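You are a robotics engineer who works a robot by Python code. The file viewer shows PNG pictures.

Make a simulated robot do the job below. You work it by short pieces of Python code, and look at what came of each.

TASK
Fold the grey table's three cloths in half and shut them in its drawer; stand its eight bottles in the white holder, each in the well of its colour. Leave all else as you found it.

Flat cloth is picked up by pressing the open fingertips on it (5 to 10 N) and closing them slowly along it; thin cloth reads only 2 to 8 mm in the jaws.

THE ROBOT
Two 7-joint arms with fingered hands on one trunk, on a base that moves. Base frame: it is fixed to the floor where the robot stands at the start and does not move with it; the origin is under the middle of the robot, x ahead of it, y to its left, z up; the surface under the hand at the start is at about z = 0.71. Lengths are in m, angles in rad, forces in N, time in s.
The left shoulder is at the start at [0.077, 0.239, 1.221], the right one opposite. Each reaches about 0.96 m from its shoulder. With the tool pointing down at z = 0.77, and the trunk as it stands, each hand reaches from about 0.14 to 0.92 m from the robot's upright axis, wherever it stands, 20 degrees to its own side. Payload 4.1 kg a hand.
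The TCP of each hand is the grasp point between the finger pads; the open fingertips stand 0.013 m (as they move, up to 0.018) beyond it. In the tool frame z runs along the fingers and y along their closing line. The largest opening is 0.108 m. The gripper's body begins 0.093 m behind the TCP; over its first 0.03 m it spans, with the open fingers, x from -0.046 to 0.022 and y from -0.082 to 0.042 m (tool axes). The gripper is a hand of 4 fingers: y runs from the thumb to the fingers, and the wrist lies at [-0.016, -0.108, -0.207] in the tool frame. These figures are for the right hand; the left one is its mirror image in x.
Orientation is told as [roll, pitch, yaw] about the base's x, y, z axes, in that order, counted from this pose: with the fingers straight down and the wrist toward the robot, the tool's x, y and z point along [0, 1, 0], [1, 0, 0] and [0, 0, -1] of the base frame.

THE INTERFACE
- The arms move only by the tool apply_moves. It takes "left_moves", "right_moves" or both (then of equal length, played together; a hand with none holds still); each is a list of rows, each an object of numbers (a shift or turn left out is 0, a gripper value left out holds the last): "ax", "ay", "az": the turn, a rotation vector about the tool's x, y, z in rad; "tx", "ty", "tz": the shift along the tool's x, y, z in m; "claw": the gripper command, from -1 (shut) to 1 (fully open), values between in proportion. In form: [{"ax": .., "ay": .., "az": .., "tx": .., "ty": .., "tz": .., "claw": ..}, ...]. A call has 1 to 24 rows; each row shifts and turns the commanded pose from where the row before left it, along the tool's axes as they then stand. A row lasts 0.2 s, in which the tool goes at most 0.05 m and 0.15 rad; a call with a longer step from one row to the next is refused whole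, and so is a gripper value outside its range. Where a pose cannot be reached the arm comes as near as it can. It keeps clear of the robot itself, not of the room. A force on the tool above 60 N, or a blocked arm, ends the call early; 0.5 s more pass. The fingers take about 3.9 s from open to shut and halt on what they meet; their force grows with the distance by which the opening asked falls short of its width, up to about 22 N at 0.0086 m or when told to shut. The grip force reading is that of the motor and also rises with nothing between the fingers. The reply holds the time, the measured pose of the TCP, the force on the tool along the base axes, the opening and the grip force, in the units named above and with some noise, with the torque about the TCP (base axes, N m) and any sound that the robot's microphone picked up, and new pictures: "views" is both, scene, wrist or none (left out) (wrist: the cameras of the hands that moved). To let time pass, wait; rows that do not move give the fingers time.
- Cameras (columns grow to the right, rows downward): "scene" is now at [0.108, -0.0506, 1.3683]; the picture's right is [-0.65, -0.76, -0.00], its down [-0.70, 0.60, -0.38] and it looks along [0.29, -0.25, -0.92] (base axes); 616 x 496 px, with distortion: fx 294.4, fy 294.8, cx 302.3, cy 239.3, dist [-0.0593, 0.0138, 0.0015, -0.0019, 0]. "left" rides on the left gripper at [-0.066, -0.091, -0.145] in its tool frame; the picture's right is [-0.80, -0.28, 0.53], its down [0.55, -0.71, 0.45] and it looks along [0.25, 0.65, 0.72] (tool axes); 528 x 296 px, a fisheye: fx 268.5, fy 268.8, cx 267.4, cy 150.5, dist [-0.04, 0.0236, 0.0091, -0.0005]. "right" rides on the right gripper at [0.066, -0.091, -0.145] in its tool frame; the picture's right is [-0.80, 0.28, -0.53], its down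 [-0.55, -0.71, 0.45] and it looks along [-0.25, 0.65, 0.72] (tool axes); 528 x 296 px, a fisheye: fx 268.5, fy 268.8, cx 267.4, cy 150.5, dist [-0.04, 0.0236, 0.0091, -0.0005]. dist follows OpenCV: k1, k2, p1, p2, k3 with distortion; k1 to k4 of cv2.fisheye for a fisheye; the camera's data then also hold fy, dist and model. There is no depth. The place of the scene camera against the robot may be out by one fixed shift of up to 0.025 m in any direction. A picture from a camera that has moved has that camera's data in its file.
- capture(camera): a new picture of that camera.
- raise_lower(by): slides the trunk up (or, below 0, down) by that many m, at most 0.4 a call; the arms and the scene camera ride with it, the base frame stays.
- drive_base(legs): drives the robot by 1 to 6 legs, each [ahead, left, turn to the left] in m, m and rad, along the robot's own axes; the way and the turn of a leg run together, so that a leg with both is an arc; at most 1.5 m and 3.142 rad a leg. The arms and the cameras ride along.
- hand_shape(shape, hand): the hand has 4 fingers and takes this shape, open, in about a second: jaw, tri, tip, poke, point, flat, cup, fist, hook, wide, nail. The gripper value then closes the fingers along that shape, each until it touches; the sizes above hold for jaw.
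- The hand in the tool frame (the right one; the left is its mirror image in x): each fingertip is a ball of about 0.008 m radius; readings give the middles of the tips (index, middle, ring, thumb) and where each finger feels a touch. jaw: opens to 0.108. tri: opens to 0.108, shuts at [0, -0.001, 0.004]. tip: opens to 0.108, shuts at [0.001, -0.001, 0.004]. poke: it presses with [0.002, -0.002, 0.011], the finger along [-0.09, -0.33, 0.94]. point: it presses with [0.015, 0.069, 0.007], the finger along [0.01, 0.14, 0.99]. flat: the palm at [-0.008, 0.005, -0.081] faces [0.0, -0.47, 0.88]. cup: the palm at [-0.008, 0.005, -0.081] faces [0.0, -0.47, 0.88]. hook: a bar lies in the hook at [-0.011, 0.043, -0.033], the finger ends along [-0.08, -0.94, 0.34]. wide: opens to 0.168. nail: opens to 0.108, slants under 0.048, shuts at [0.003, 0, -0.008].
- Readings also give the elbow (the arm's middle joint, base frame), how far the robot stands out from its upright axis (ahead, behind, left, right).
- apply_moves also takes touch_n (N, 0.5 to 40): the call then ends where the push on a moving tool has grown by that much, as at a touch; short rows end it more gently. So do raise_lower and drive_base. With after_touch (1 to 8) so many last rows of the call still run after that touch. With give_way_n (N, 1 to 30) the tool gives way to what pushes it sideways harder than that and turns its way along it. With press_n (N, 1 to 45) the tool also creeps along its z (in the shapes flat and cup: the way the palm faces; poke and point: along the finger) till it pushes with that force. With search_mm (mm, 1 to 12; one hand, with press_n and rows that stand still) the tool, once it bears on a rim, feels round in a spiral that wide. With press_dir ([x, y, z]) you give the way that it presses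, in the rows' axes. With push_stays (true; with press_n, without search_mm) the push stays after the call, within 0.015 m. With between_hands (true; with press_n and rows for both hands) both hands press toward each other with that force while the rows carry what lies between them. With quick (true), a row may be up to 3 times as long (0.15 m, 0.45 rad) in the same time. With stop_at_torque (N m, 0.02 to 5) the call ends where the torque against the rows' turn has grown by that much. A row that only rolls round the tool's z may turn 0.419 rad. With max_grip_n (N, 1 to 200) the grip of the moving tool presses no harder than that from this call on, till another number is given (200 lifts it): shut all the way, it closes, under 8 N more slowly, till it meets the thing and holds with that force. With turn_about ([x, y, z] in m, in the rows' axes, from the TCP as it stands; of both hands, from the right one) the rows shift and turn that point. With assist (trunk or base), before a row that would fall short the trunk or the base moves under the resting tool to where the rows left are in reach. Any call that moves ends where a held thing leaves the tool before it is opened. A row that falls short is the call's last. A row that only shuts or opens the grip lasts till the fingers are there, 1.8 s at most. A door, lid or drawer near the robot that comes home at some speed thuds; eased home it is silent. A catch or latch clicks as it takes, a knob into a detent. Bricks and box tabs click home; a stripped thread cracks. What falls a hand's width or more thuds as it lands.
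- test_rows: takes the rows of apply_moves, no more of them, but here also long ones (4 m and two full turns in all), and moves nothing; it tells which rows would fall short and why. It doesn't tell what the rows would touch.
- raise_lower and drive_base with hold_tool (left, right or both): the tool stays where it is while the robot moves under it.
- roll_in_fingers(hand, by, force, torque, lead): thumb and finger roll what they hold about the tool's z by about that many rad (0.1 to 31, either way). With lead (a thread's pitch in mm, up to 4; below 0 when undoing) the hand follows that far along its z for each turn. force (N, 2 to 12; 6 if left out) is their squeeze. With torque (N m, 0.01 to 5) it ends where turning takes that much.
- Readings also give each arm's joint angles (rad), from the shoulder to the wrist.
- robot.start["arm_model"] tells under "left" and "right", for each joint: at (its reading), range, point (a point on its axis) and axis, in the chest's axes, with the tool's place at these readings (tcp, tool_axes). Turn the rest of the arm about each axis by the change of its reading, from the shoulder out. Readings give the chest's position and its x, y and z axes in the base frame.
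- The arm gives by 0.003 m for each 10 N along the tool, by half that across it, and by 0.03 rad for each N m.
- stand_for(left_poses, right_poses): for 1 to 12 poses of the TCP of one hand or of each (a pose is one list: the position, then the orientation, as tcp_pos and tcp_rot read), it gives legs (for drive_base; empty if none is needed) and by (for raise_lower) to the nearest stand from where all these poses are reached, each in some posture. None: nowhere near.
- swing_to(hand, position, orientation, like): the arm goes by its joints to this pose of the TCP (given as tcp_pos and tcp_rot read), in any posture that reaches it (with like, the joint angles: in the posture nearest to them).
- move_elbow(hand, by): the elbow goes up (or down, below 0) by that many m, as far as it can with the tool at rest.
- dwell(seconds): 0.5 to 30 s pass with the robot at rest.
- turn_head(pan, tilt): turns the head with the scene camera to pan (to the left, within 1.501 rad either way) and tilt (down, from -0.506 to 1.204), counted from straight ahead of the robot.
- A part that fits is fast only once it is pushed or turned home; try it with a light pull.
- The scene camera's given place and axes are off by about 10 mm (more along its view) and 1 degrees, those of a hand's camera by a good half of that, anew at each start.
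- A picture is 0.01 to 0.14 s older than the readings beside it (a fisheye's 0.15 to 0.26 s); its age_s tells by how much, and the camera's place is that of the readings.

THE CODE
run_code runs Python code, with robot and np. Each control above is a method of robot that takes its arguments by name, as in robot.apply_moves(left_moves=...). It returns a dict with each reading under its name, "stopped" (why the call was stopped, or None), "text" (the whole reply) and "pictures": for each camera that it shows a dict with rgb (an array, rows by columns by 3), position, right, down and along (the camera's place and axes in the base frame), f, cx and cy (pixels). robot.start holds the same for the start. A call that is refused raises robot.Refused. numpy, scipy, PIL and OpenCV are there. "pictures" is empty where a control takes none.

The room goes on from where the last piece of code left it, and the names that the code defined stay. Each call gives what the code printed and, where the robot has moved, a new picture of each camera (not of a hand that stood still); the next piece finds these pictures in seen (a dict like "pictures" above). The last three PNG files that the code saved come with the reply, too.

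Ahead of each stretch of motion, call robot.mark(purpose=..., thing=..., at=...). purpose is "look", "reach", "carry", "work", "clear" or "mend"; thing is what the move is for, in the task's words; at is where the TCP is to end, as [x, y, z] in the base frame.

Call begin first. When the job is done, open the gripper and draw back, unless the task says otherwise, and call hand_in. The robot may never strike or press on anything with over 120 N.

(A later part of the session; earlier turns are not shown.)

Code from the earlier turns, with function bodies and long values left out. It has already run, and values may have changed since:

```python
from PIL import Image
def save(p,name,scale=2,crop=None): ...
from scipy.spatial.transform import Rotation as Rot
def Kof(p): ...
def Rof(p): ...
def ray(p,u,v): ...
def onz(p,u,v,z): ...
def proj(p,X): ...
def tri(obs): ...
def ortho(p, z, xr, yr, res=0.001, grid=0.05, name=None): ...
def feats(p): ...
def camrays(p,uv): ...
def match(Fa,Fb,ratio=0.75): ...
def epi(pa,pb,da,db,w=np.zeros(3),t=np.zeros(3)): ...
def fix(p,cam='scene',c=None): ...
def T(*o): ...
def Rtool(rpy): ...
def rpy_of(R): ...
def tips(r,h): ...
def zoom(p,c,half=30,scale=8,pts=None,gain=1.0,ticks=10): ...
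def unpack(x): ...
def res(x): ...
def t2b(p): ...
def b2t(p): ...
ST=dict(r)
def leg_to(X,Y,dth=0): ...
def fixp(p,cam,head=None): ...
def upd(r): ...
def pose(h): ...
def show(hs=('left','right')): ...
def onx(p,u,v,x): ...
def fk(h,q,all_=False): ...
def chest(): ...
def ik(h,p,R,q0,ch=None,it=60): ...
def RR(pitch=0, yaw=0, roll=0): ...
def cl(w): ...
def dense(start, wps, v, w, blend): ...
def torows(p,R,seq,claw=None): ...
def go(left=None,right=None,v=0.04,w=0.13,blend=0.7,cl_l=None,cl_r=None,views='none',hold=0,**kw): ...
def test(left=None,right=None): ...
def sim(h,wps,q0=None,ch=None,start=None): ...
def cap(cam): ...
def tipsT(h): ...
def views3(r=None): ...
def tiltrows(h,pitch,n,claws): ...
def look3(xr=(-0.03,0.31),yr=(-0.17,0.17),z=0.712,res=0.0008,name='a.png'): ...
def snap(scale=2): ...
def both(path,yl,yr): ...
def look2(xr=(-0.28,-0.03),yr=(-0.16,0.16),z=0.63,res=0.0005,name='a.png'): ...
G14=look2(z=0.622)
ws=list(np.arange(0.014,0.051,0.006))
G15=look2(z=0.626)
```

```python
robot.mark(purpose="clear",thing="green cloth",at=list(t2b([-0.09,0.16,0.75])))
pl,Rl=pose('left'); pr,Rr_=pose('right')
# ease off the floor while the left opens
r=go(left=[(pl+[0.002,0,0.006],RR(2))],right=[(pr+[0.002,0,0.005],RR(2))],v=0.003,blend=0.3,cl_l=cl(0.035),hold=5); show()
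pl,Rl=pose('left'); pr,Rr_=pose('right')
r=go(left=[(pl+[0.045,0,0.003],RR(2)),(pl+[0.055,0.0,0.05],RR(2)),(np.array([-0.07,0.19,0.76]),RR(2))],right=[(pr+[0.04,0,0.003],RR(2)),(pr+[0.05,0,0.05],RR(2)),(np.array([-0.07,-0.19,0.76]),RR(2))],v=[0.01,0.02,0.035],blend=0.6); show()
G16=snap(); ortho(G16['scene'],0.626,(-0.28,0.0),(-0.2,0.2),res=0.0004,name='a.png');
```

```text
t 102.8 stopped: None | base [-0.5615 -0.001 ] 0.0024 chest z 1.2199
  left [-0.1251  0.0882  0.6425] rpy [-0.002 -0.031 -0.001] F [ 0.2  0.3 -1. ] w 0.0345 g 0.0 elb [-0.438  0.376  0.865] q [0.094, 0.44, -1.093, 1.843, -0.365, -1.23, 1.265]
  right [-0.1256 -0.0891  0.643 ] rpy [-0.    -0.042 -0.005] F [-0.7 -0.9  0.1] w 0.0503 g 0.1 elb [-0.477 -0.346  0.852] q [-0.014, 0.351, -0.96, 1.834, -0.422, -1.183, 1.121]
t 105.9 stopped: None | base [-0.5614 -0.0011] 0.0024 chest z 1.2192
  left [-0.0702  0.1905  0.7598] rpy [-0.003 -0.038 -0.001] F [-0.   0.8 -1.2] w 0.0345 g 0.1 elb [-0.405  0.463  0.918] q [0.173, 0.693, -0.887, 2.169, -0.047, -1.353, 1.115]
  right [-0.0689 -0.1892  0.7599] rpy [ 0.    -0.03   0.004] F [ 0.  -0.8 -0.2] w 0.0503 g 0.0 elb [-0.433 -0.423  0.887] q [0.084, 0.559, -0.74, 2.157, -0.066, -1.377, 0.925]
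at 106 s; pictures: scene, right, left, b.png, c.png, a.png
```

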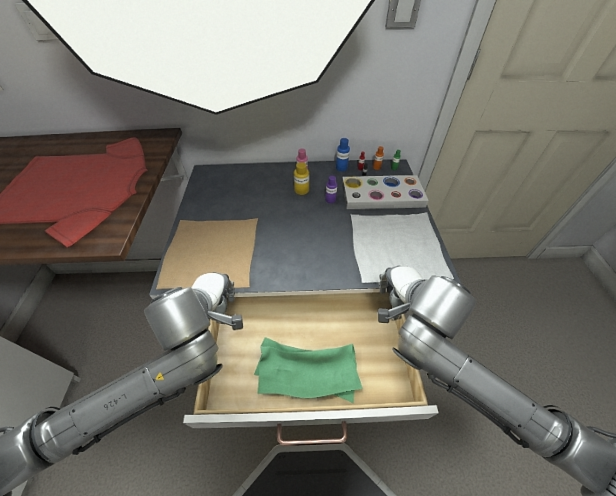

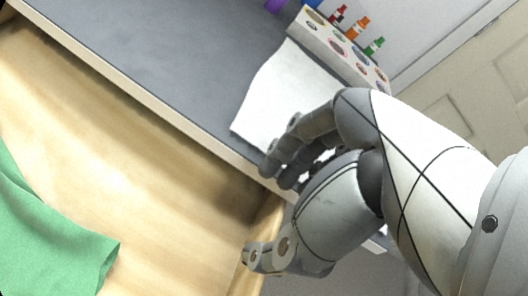

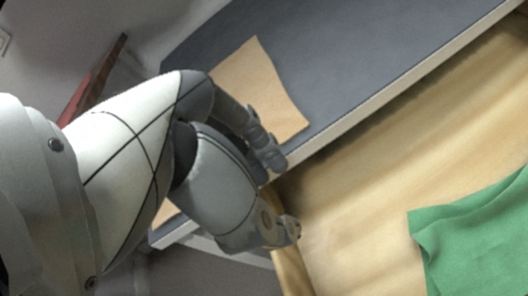

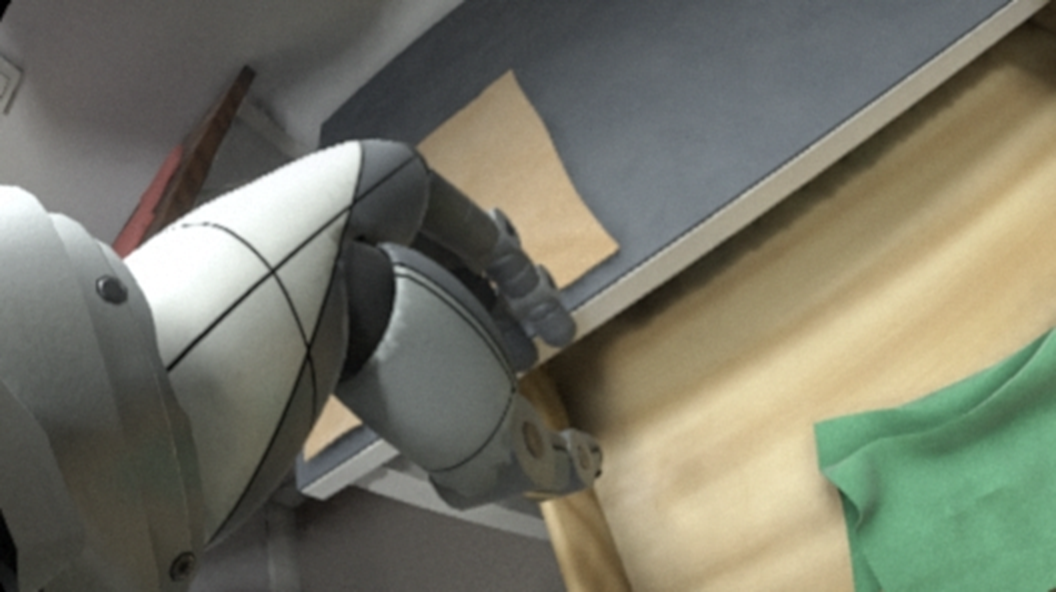

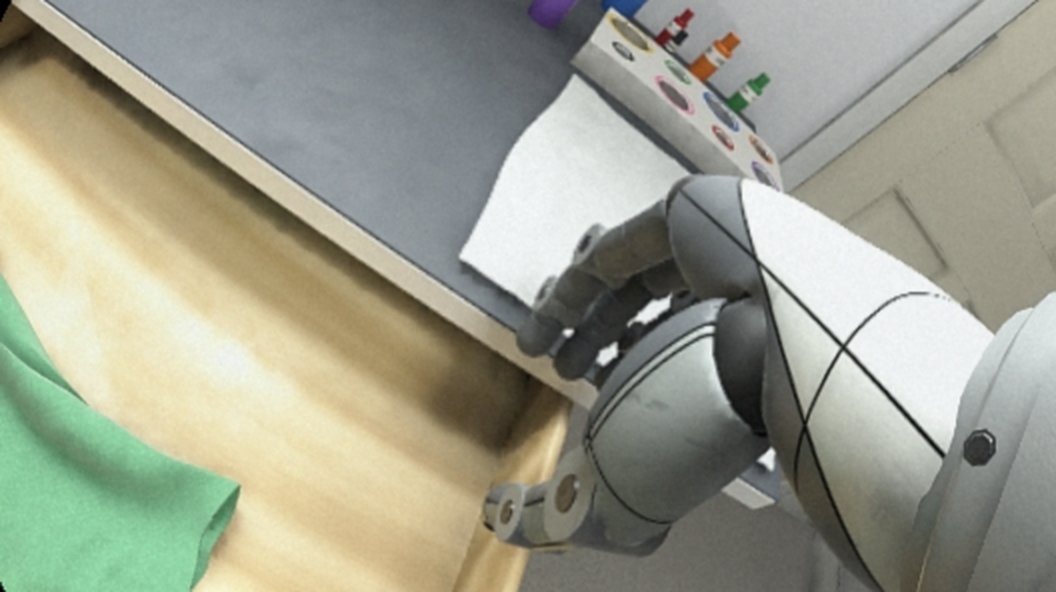

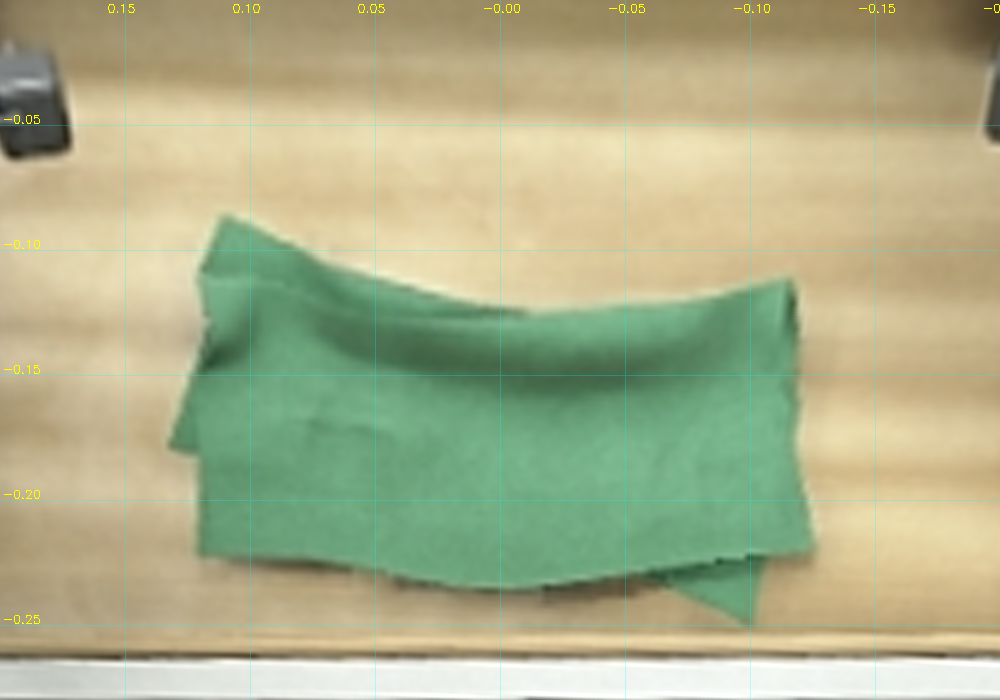

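```python
V=G16
a=zoom(V['scene'],(275,365),(30,35),10,None,1.2); b=zoom(V['left'],(468,226),(60,70),5,None,1.5)
Image.fromarray(np.hstack([a,b])).save('a.png')
a=zoom(V['scene'],(342,372),(30,35),10,None,1.2); b=zoom(V['right'],(70,226),(60,70),5,None,1.2)
Image.fromarray(np.hstack([a,b])).save('b.png')
```

```text
at 106 s; pictures: a.png, b.png
```

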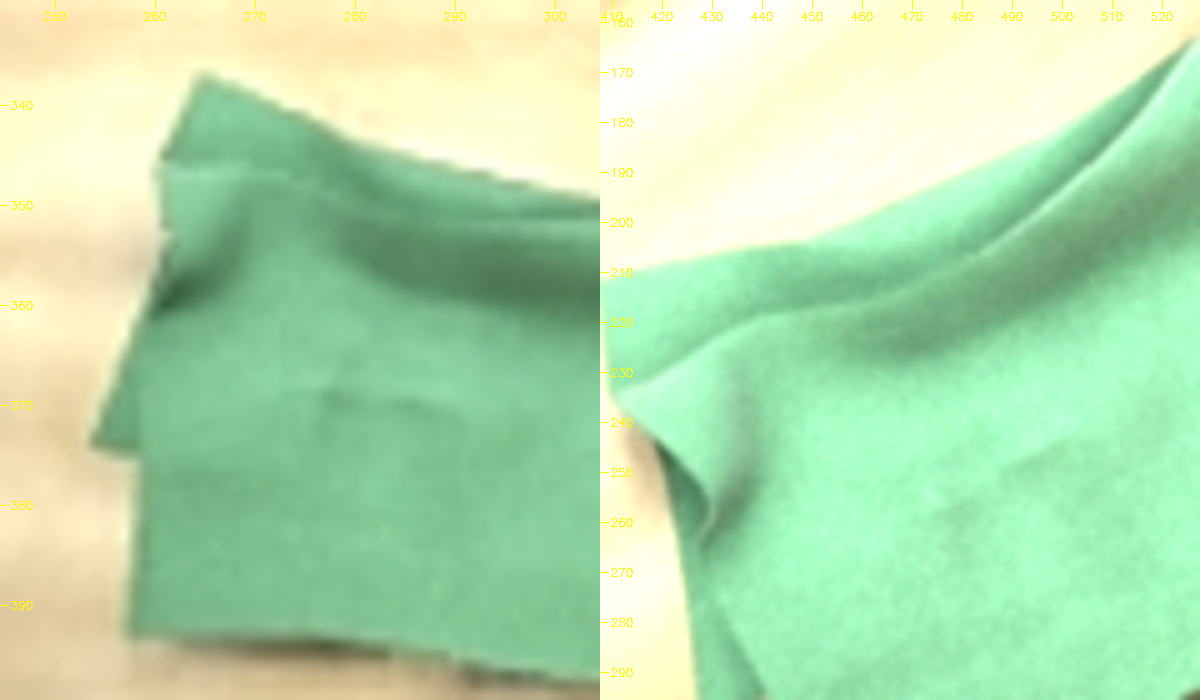

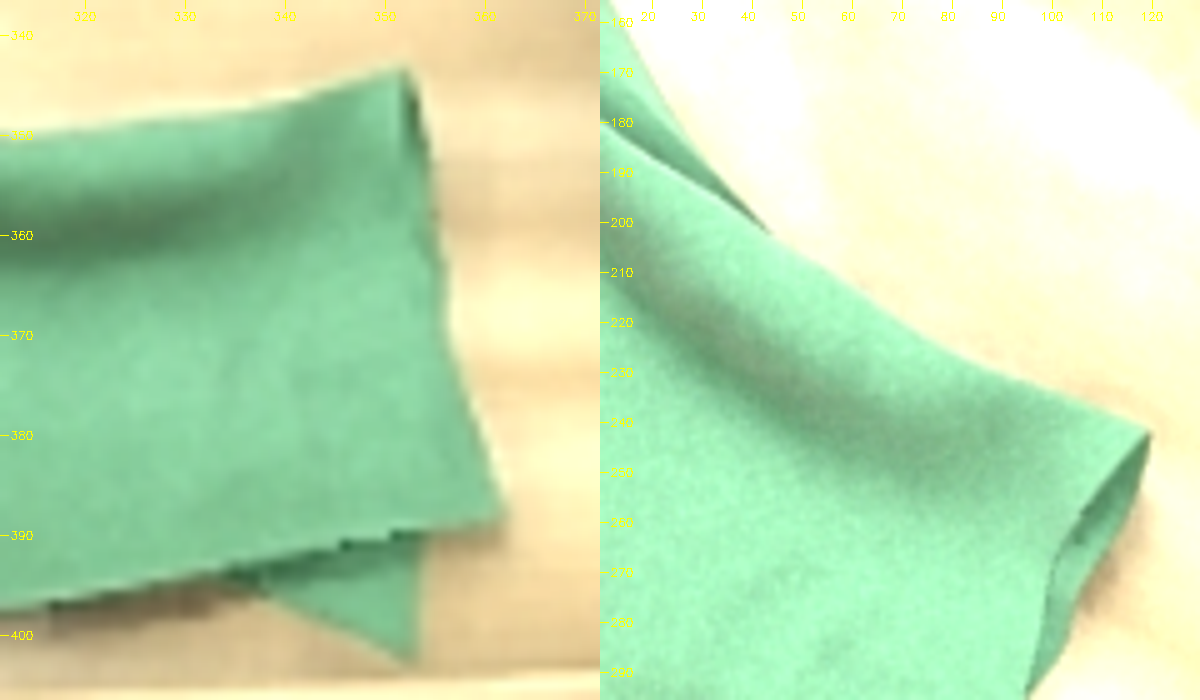

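```python
for nm,a,b in [('fold corner L',(264.8,336.8),(407.5,212)),('notch',(260.3,346.5),(410.5,235)),('s-top',(261,354),(429,256)),('s-low',(259.7,360.5),(427.5,265)),('crest',(270,346.8),(440,219)),('small wrinkle',(278,368.8),(478,255)),('merge',(301,349.8),(524,166))]:
    print(nm,tri([(V['scene'],*a),(V['left'],*b)]))
print('fold corner R',tri([(V['scene'],352,343.2),(V['right'],120,241.5)]))
print('merge R',tri([(V['scene'],308,349.5),(V['right'],43,201.5)]))
```

```text
fold corner L (array([-0.0872,  0.1111,  0.625 ]), [array([-0.3,  0.7]), array([-0.1, -1.8])])
notch (array([-0.1119,  0.1209,  0.6262]), [array([-0.2,  0.2]), array([ 0.1, -0.8])])
s-top (array([-0.1438,  0.115 ,  0.6587]), [array([-0.9,  0.8]), array([ 1.2, -3.2])])
s-low (array([-0.1491,  0.12  ,  0.631 ]), [array([-0.4,  0.3]), array([ 0.5, -1.2])])
crest (array([-0.1225,  0.0918,  0.6545]), [array([ 0.2, -0.3]), array([-0. ,  0.9])])
small wrinkle (array([-0.1699,  0.0734,  0.6312]), [array([-0.1,  0.1]), array([ 0.1, -0.5])])
merge (array([-0.1429,  0.0142,  0.6931]), [array([ 0.5, -1.7]), array([1.4, 4.8])])
fold corner R (array([-0.1186, -0.1125,  0.6469]), [array([ 0., -0.]), array([-0.,  0.])])
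merge R (array([-0.1194, -0.0058,  0.5973]), [array([1.5, 2.5]), array([ 0.4, -6.5])])
at 106 s; pictures: none, as the robot has not moved
```

```python
ZD=0.621
def thumb_off(h,w): return np.array([(0.0062 if h=='left' else -0.0055),-(w/2+0.0075),0.002])
R12=RR(12); tp=np.array([-0.2125,0.104,0.640]); g=tp-R12@thumb_off('left',0.095); print(g)
robot.mark(purpose="mend",thing="green cloth",at=list(t2b(g)))
r=go(left=[(g+[0.012,0.005,0.06],R12),(g+[0.002,0,0.02],R12),(g,R12)],v=[0.02,0.012,0.007],blend=0.6,cl_l=cl(0.095)); show(('left',)); print(tipsT('left'))
V=G17=snap(); ortho(V['scene'],0.626,(-0.28,0.0),(-0.2,0.2),res=0.0004,name='a.png');
```

```text
[-0.1591  0.0978  0.6534]
t 109.4 stopped: None | base [-0.5614 -0.0011] 0.0024 chest z 1.2199
  left [-0.159   0.0978  0.6529] rpy [ 0.009 -0.206 -0.001] F [2.1 1.1 0.9] w 0.0982 g 0.0 elb [-0.491  0.39   0.867] q [-0.037, 0.476, -1.127, 1.866, -0.682, -1.15, 1.391]
[[-0.1046  0.0887  0.6589]
 [-0.1033  0.1078  0.6601]
 [-0.1048  0.126   0.6634]
 [-0.2123  0.1051  0.6393]]
at 109 s; pictures: scene, left, b.png, c.png, a.png
```

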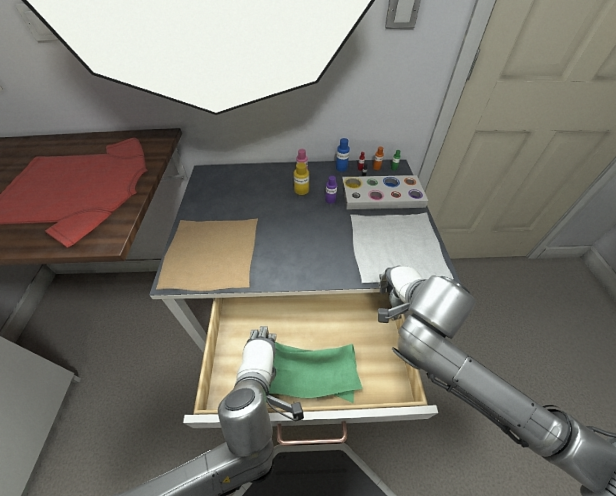

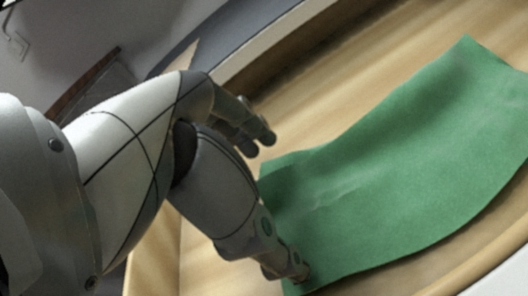

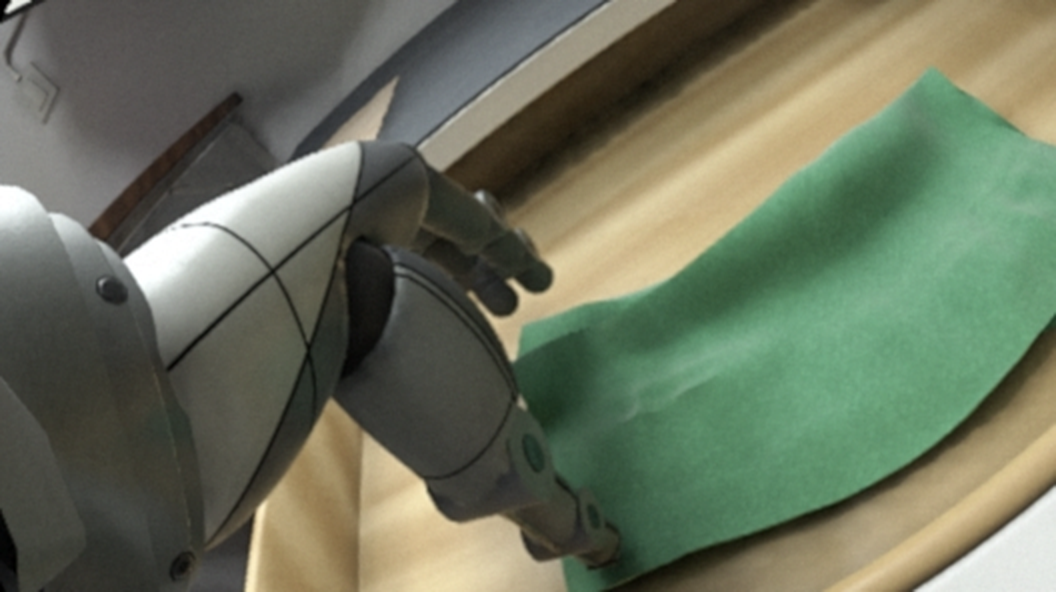

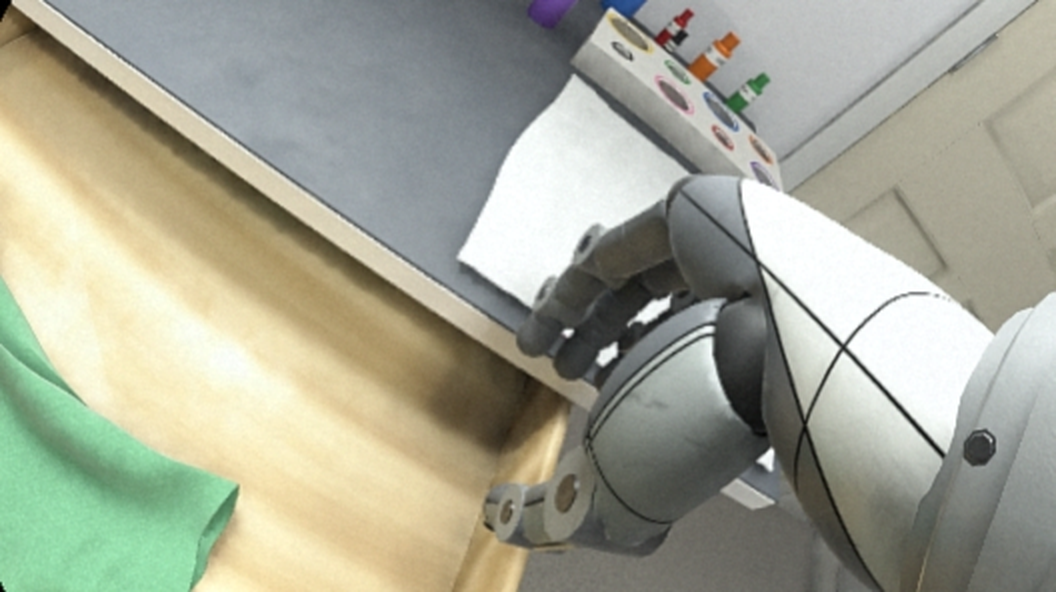

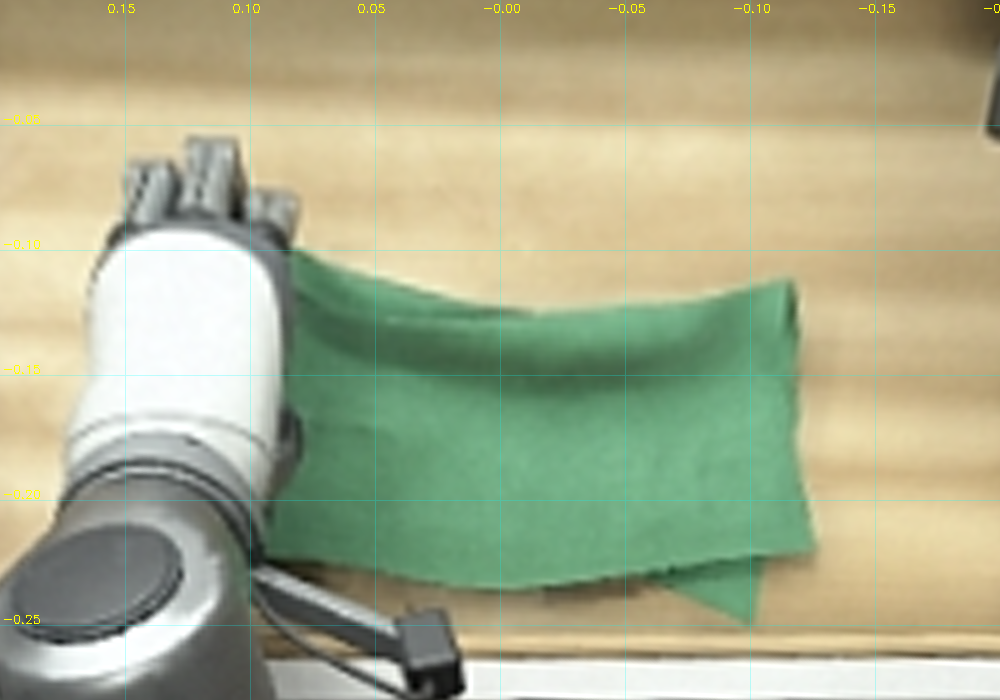

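```python
p,R=pose('left'); dn=[float(x) for x in R.T@[0,0,-1]]
seq=[(p+[-0.002,0,-0.004],R),(p+[-0.002,0,-0.007],R)]+[(p+[-0.002,0,-0.007],R)]*3
r=upd(robot.apply_moves(left_moves=torows(p,R,seq),press_n=4.5,press_dir=dn,push_stays=True)); show(('left',)); print(tipsT('left'))
p,R=pose('left'); seq=[(p+np.array([0.03,0.012,0])*f,R) for f in np.linspace(0,1,9)[1:]]
r=upd(robot.apply_moves(left_moves=torows(p,R,seq),press_n=4.5,press_dir=dn,push_stays=True)); show(('left',)); print(tipsT('left'))
V=G18=snap(); ortho(V['scene'],0.626,(-0.28,0.0),(-0.2,0.2),res=0.0004,name='a.png');
```

```text
t 110.6 stopped: None | base [-0.5615 -0.001 ] 0.0024 chest z 1.22
  left [-0.1618  0.0983  0.6461] rpy [ 0.009 -0.204 -0.001] F [2.8 1.6 2.6] w 0.0942 g 0.0 elb [-0.494  0.389  0.867] q [-0.042, 0.476, -1.127, 1.848, -0.691, -1.134, 1.403]
[[-0.1073  0.0892  0.652 ]
 [-0.1061  0.1083  0.6532]
 [-0.1075  0.1265  0.6565]
 [-0.216   0.104   0.6334]]
t 112.6 stopped: None | base [-0.5615 -0.001 ] 0.0024 chest z 1.2199
  left [-0.1312  0.1098  0.646 ] rpy [ 0.009 -0.199 -0.001] F [-1.1 -0.2  3. ] w 0.0958 g 0.0 elb [-0.475  0.393  0.868] q [0.003, 0.483, -1.087, 1.826, -0.621, -1.107, 1.377]
[[-0.0768  0.1007  0.6516]
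 [-0.0755  0.1198  0.6528]
 [-0.0769  0.1381  0.6561]
 [-0.1837  0.1163  0.6327]]
at 113 s; pictures: scene, left, b.png, c.png, a.png
```

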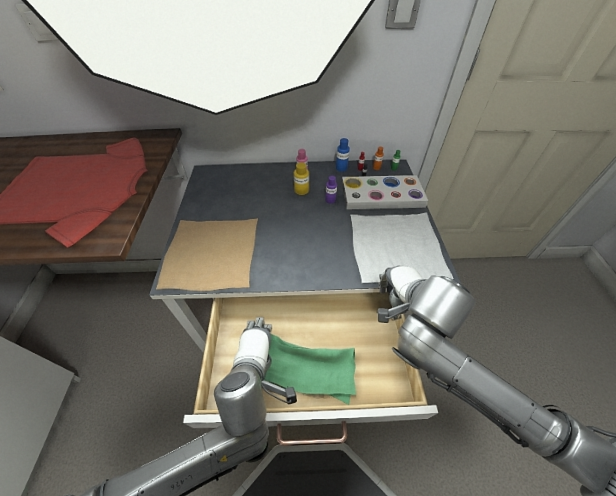

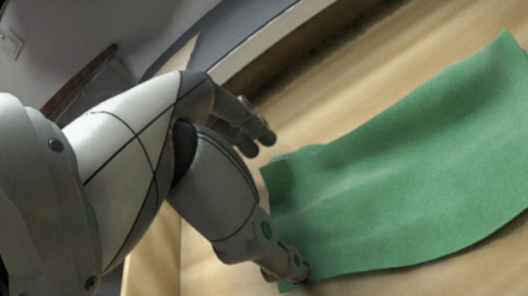

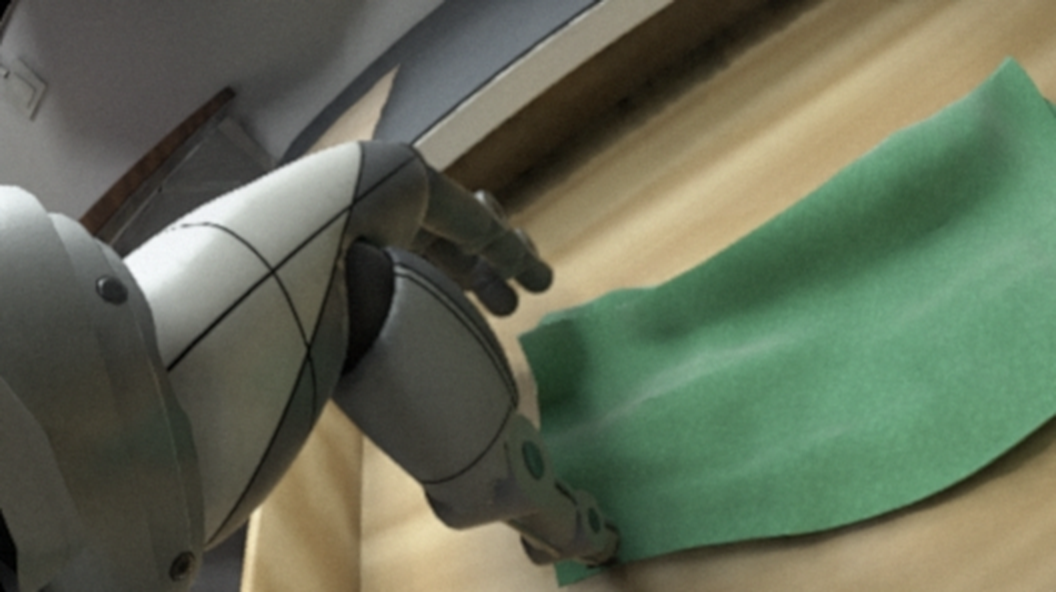

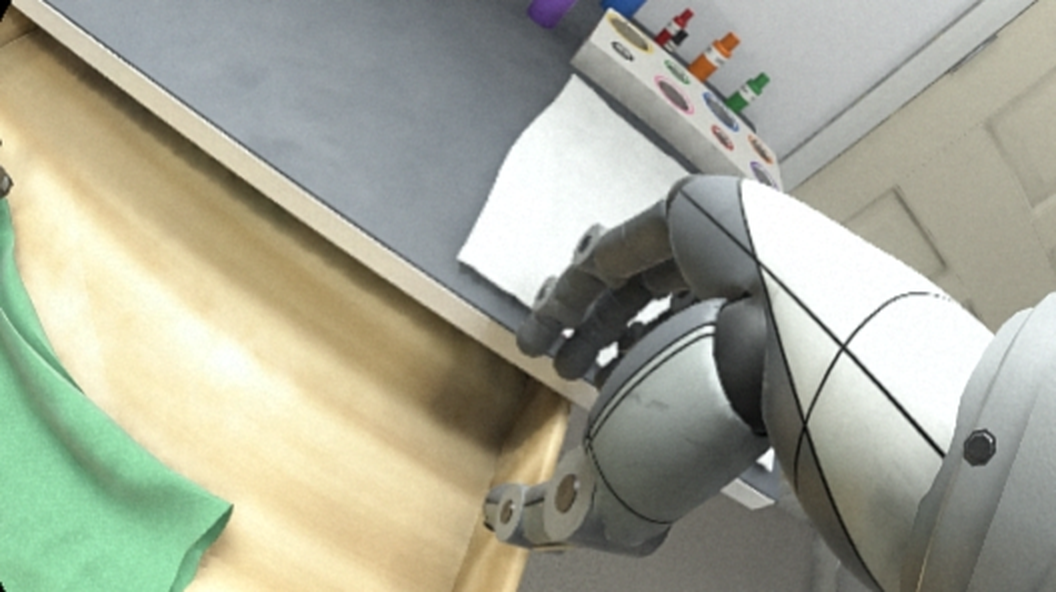

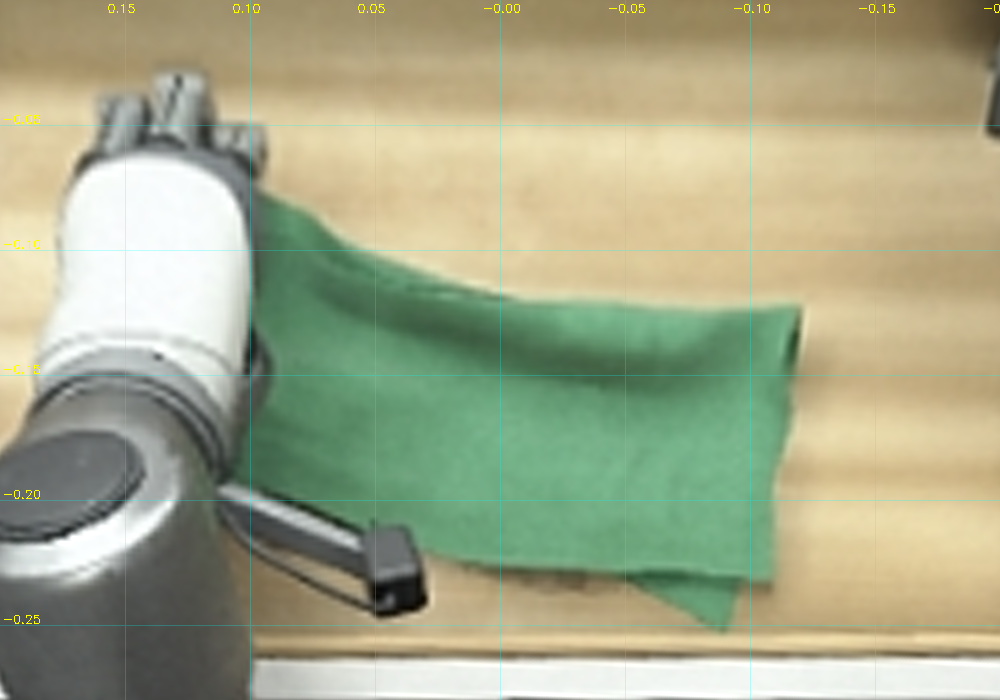

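```python
V=G18
print('nose',onz(V['left'],260,168,0.626),'top corner',onz(V['left'],279,293,0.624))
ortho(V['left'],0.626,(-0.26,-0.02),(-0.14,0.18),res=0.0004,name='a.png')
Image.fromarray(zoom(V['left'],(300,215),(70,80),6,None,2.0)).save('b.png')
```

```text
nose [-0.073   0.1275  0.626 ] top corner [-0.1907  0.1359  0.624 ]
at 113 s; pictures: a.png, b.png
```

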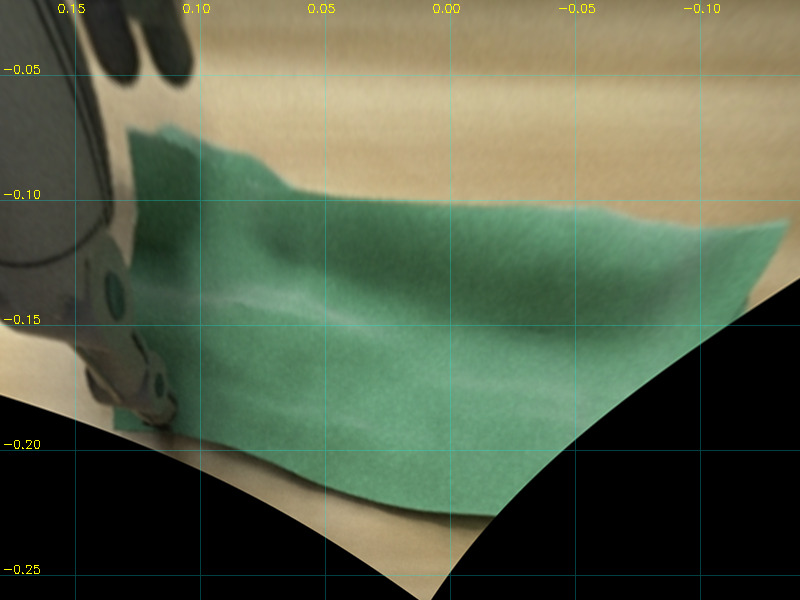

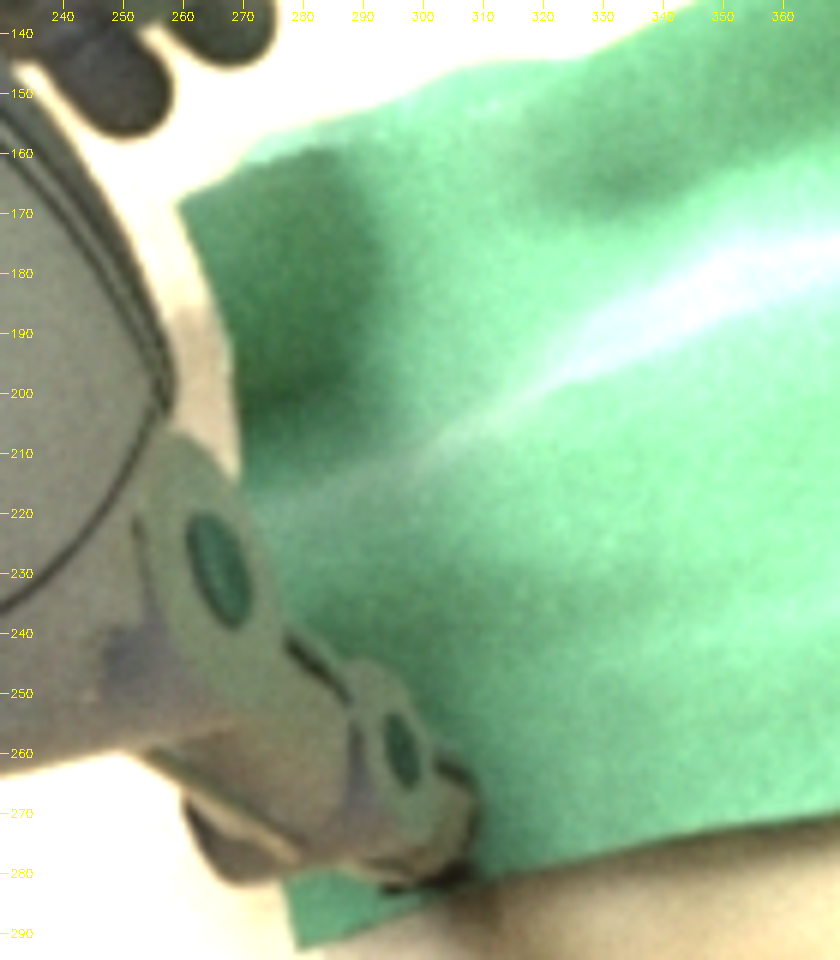

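```python
p,R=pose('left')
robot.mark(purpose="clear",thing="green cloth",at=list(t2b([-0.13,0.215,0.75])))
r=go(left=[(p+[0,0,0.03],R),(p+[0,0.02,0.08],RR(8)),(np.array([-0.13,0.215,0.75]),RR(5))],v=[0.012,0.022,0.028],blend=0.6,cl_l=cl(0.085)); show(('left',))
V=G19=snap(); ortho(V['scene'],0.626,(-0.28,0.0),(-0.2,0.2),res=0.0004,name='a.png');
```

```text
t 115.0 stopped: None | base [-0.5614 -0.0011] 0.0024 chest z 1.2203
  left [-0.1309  0.2165  0.7485] rpy [-0.009 -0.101  0.001] F [-0.8 -1.4 -1.3] w 0.0845 g 0.0 elb [-0.478  0.492  0.931] q [-0.017, 0.78, -0.908, 2.246, -0.246, -1.229, 1.187]
at 115 s; pictures: scene, left, b.png, c.png, a.png
```

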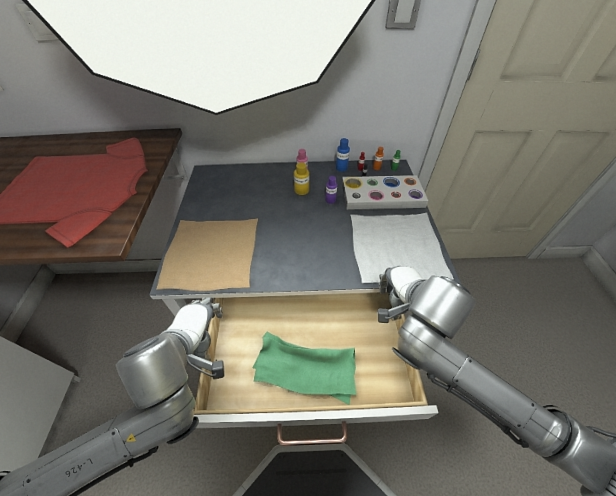

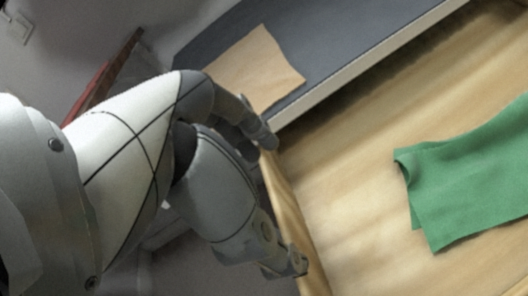

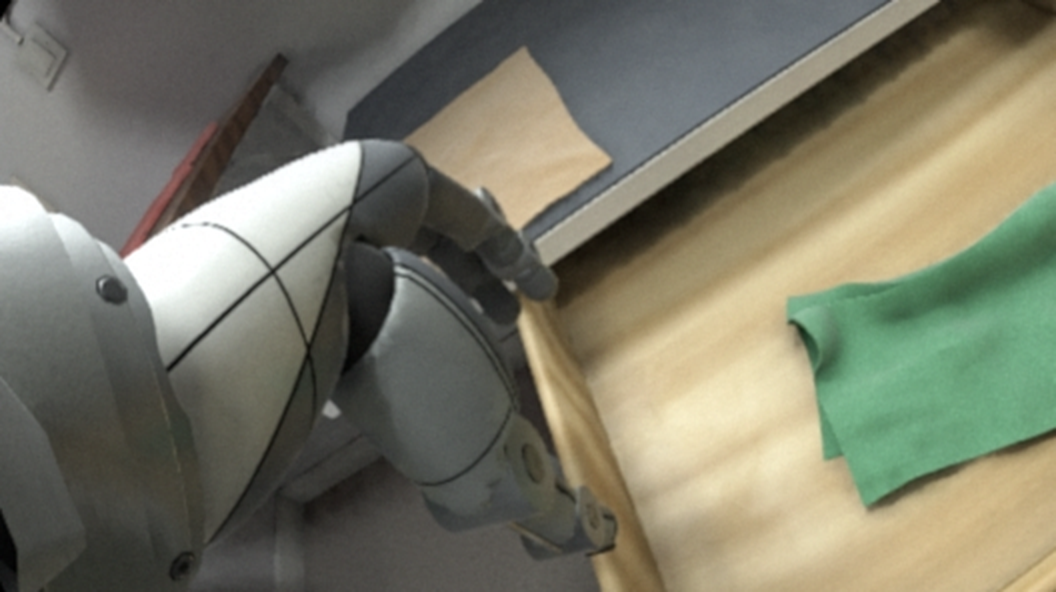

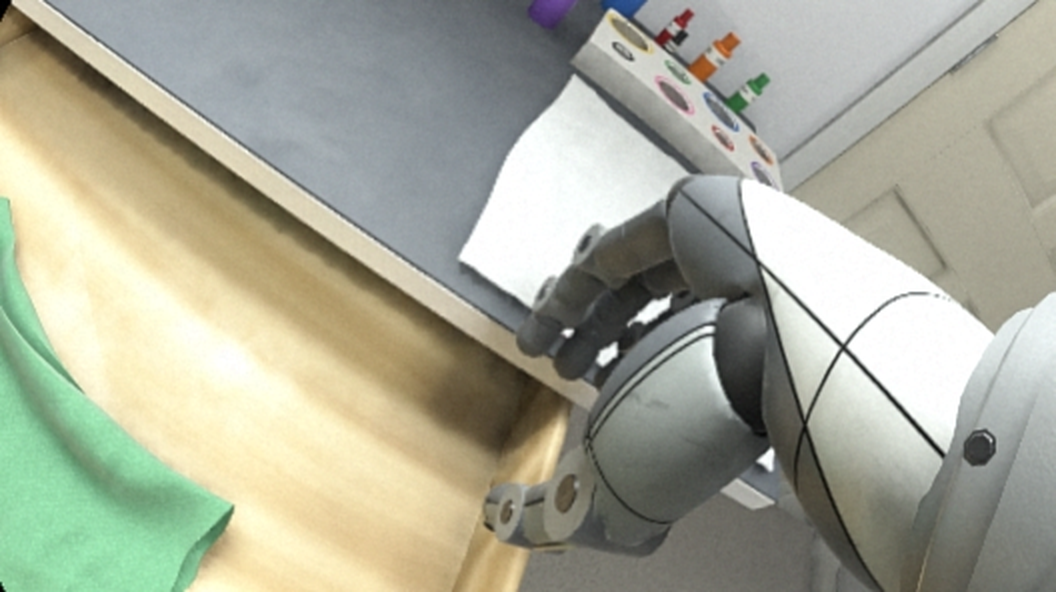

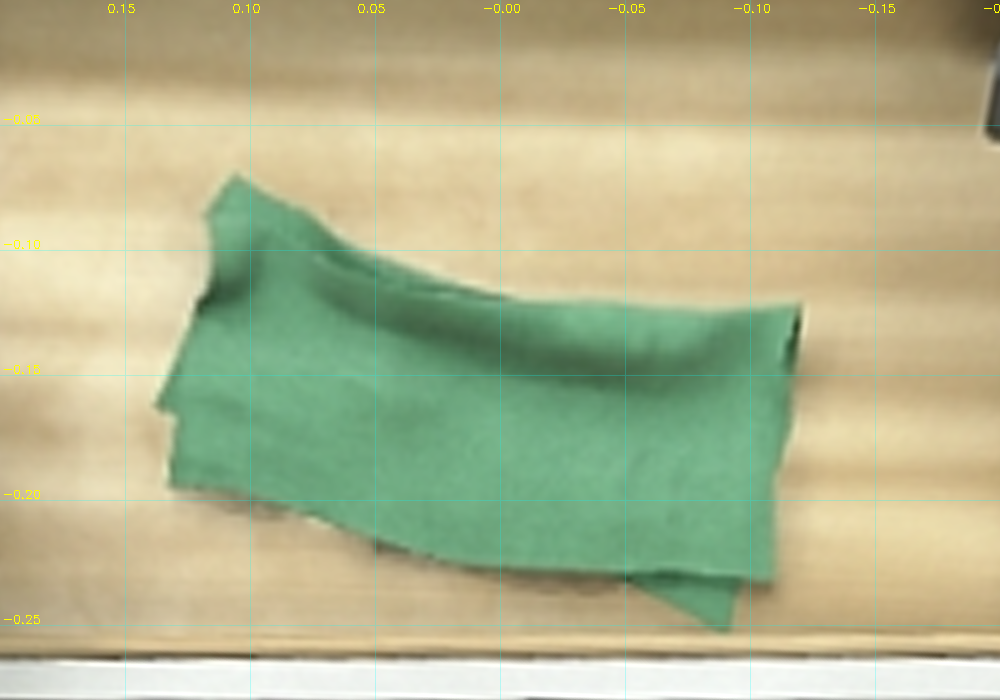

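```python
Ry=RR(0.5,-12); tp=np.array([-0.188,0.113,0.638]); g=tp-Ry@np.array([0.0075,-0.0612,0.002]); print(g)
robot.mark(purpose="mend",thing="green cloth",at=list(t2b(g)))
r=go(left=[(g+[0,0.015,0.075],Ry),(g+[0,0,0.02],Ry),(g,Ry)],v=[0.026,0.016,0.008],blend=0.6,cl_l=1.0); show(('left',)); print(tipsT('left'))
r=upd(robot.apply_moves(left_moves=[dict(tz=0.002),dict(tz=0.001),dict(tz=0.0),dict(tz=0.0)],press_n=4.5,push_stays=True)); show(('left',)); print(tipsT('left'))
V=G20=snap(); ortho(V['left'],0.626,(-0.26,-0.02),(-0.14,0.18),res=0.0004,name='a.png');
```

```text
[-0.1297  0.0929  0.6405]
t 117.9 stopped: None | base [-0.5614 -0.0011] 0.0024 chest z 1.2203
  left [-0.1299  0.0924  0.6405] rpy [ 0.005 -0.003 -0.207] F [1.7 1.4 1.1] w 0.1067 g 0.0 elb [-0.428  0.403  0.879] q [0.122, 0.52, -1.115, 1.883, -0.251, -1.119, 1.112]
[[-0.0723  0.0707  0.6371]
 [-0.0676  0.0885  0.6372]
 [-0.0631  0.1069  0.6396]
 [-0.188   0.1112  0.6385]]
t 119.1 stopped: None | base [-0.5615 -0.001 ] 0.0024 chest z 1.2203
  left [-0.1298  0.093   0.6353] rpy [ 0.007 -0.009 -0.207] F [0.9 1.4 4.7] w 0.1066 g 0.1 elb [-0.43   0.403  0.878] q [0.117, 0.517, -1.115, 1.864, -0.264, -1.1, 1.117]
  > left_touch: [-, [0.0098, 0.0635, 0.0134], -, -]
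[[-0.0722  0.0713  0.6323]
 [-0.0681  0.0903  0.6322]
 [-0.063   0.1075  0.6349]
 [-0.1878  0.1118  0.6329]]
at 119 s; pictures: scene, left, b.png, c.png, a.png
```

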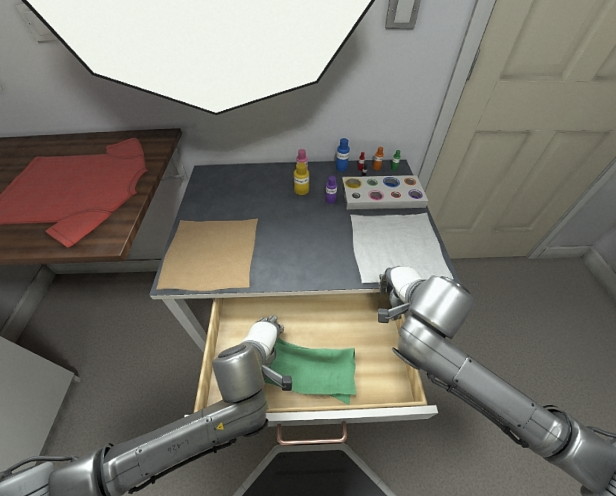

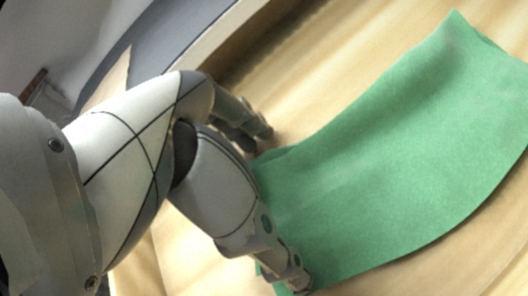

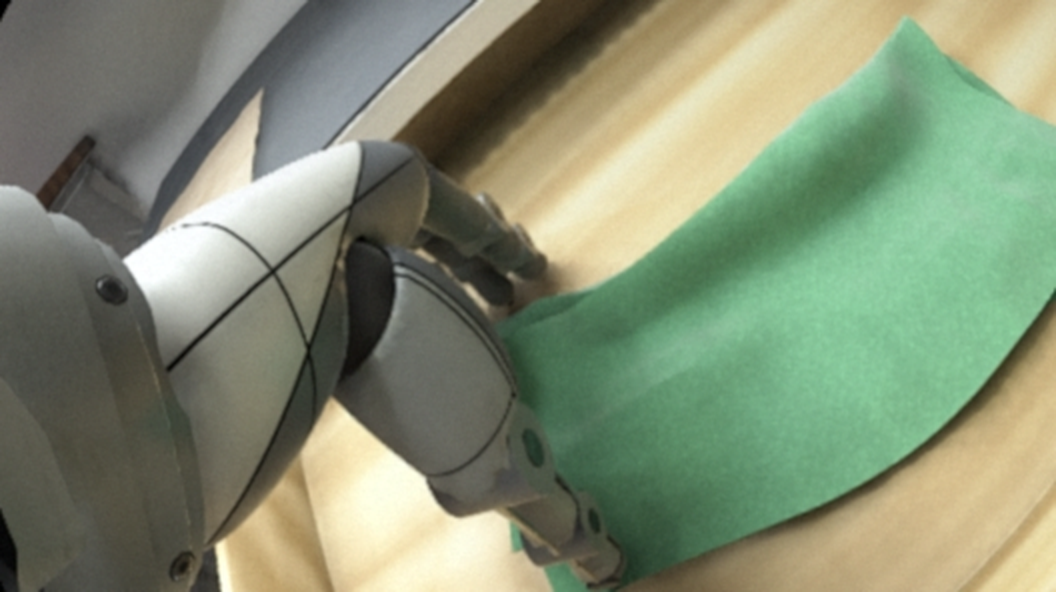

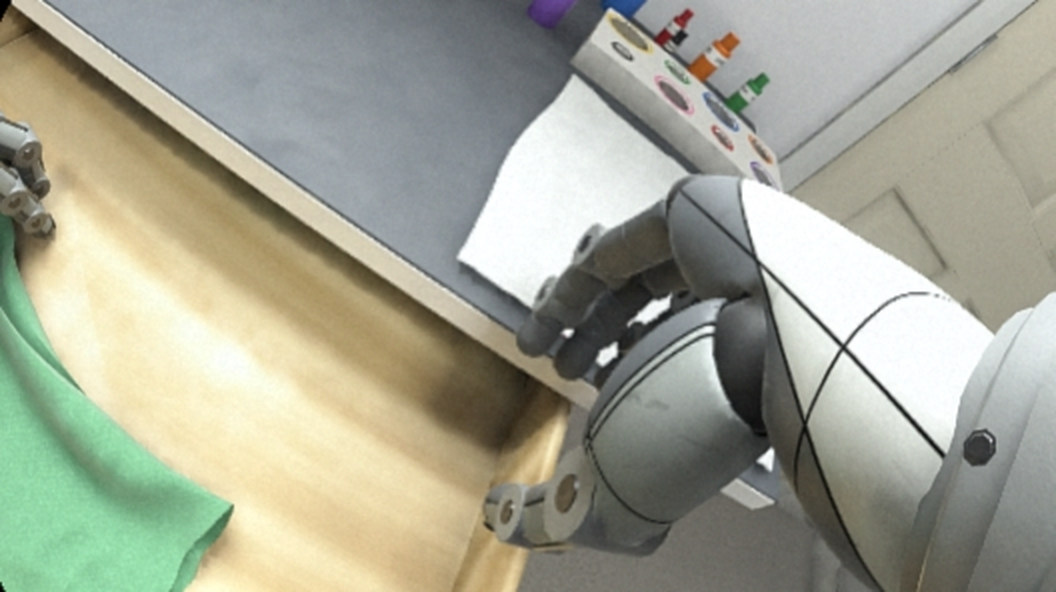

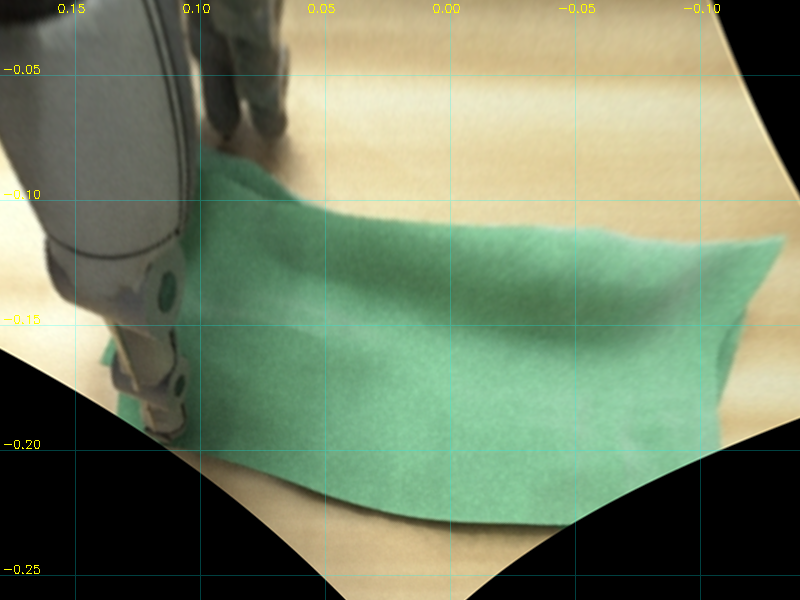

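```python
n=7; rows=[dict(ty=-0.002,ax=0.0,claw=cl(0.107-0.004*(i+1))) for i in range(n)]+[dict(tz=0.0)]
p,R=pose('left'); a=Rot.from_matrix(R.T@RR(1.2,-12)).as_rotvec(); rows[0].update(ax=float(a[0]),ay=float(a[1]),az=float(a[2]))
r=upd(robot.apply_moves(left_moves=rows,press_n=4.5,push_stays=True)); show(('left',)); print(tipsT('left'))
V=G21=snap(); ortho(V['left'],0.626,(-0.26,-0.02),(-0.14,0.18),res=0.0004,name='a.png');
```

```text
t 121.2 stopped: None | base [-0.5613 -0.0011] 0.0024 chest z 1.2202
  left [-0.1433  0.0954  0.6362] rpy [-0.003 -0.014 -0.214] F [ 2.8 -0.2  0.1] w 0.0813 g 0.1 elb [-0.442  0.409  0.879] q [0.086, 0.532, -1.117, 1.89, -0.288, -1.087, 1.122]
[[-0.0993  0.0764  0.6316]
 [-0.0953  0.0946  0.6322]
 [-0.0919  0.1122  0.6365]
 [-0.1924  0.112   0.6341]]
at 121 s; pictures: scene, left, b.png, c.png, a.png
```

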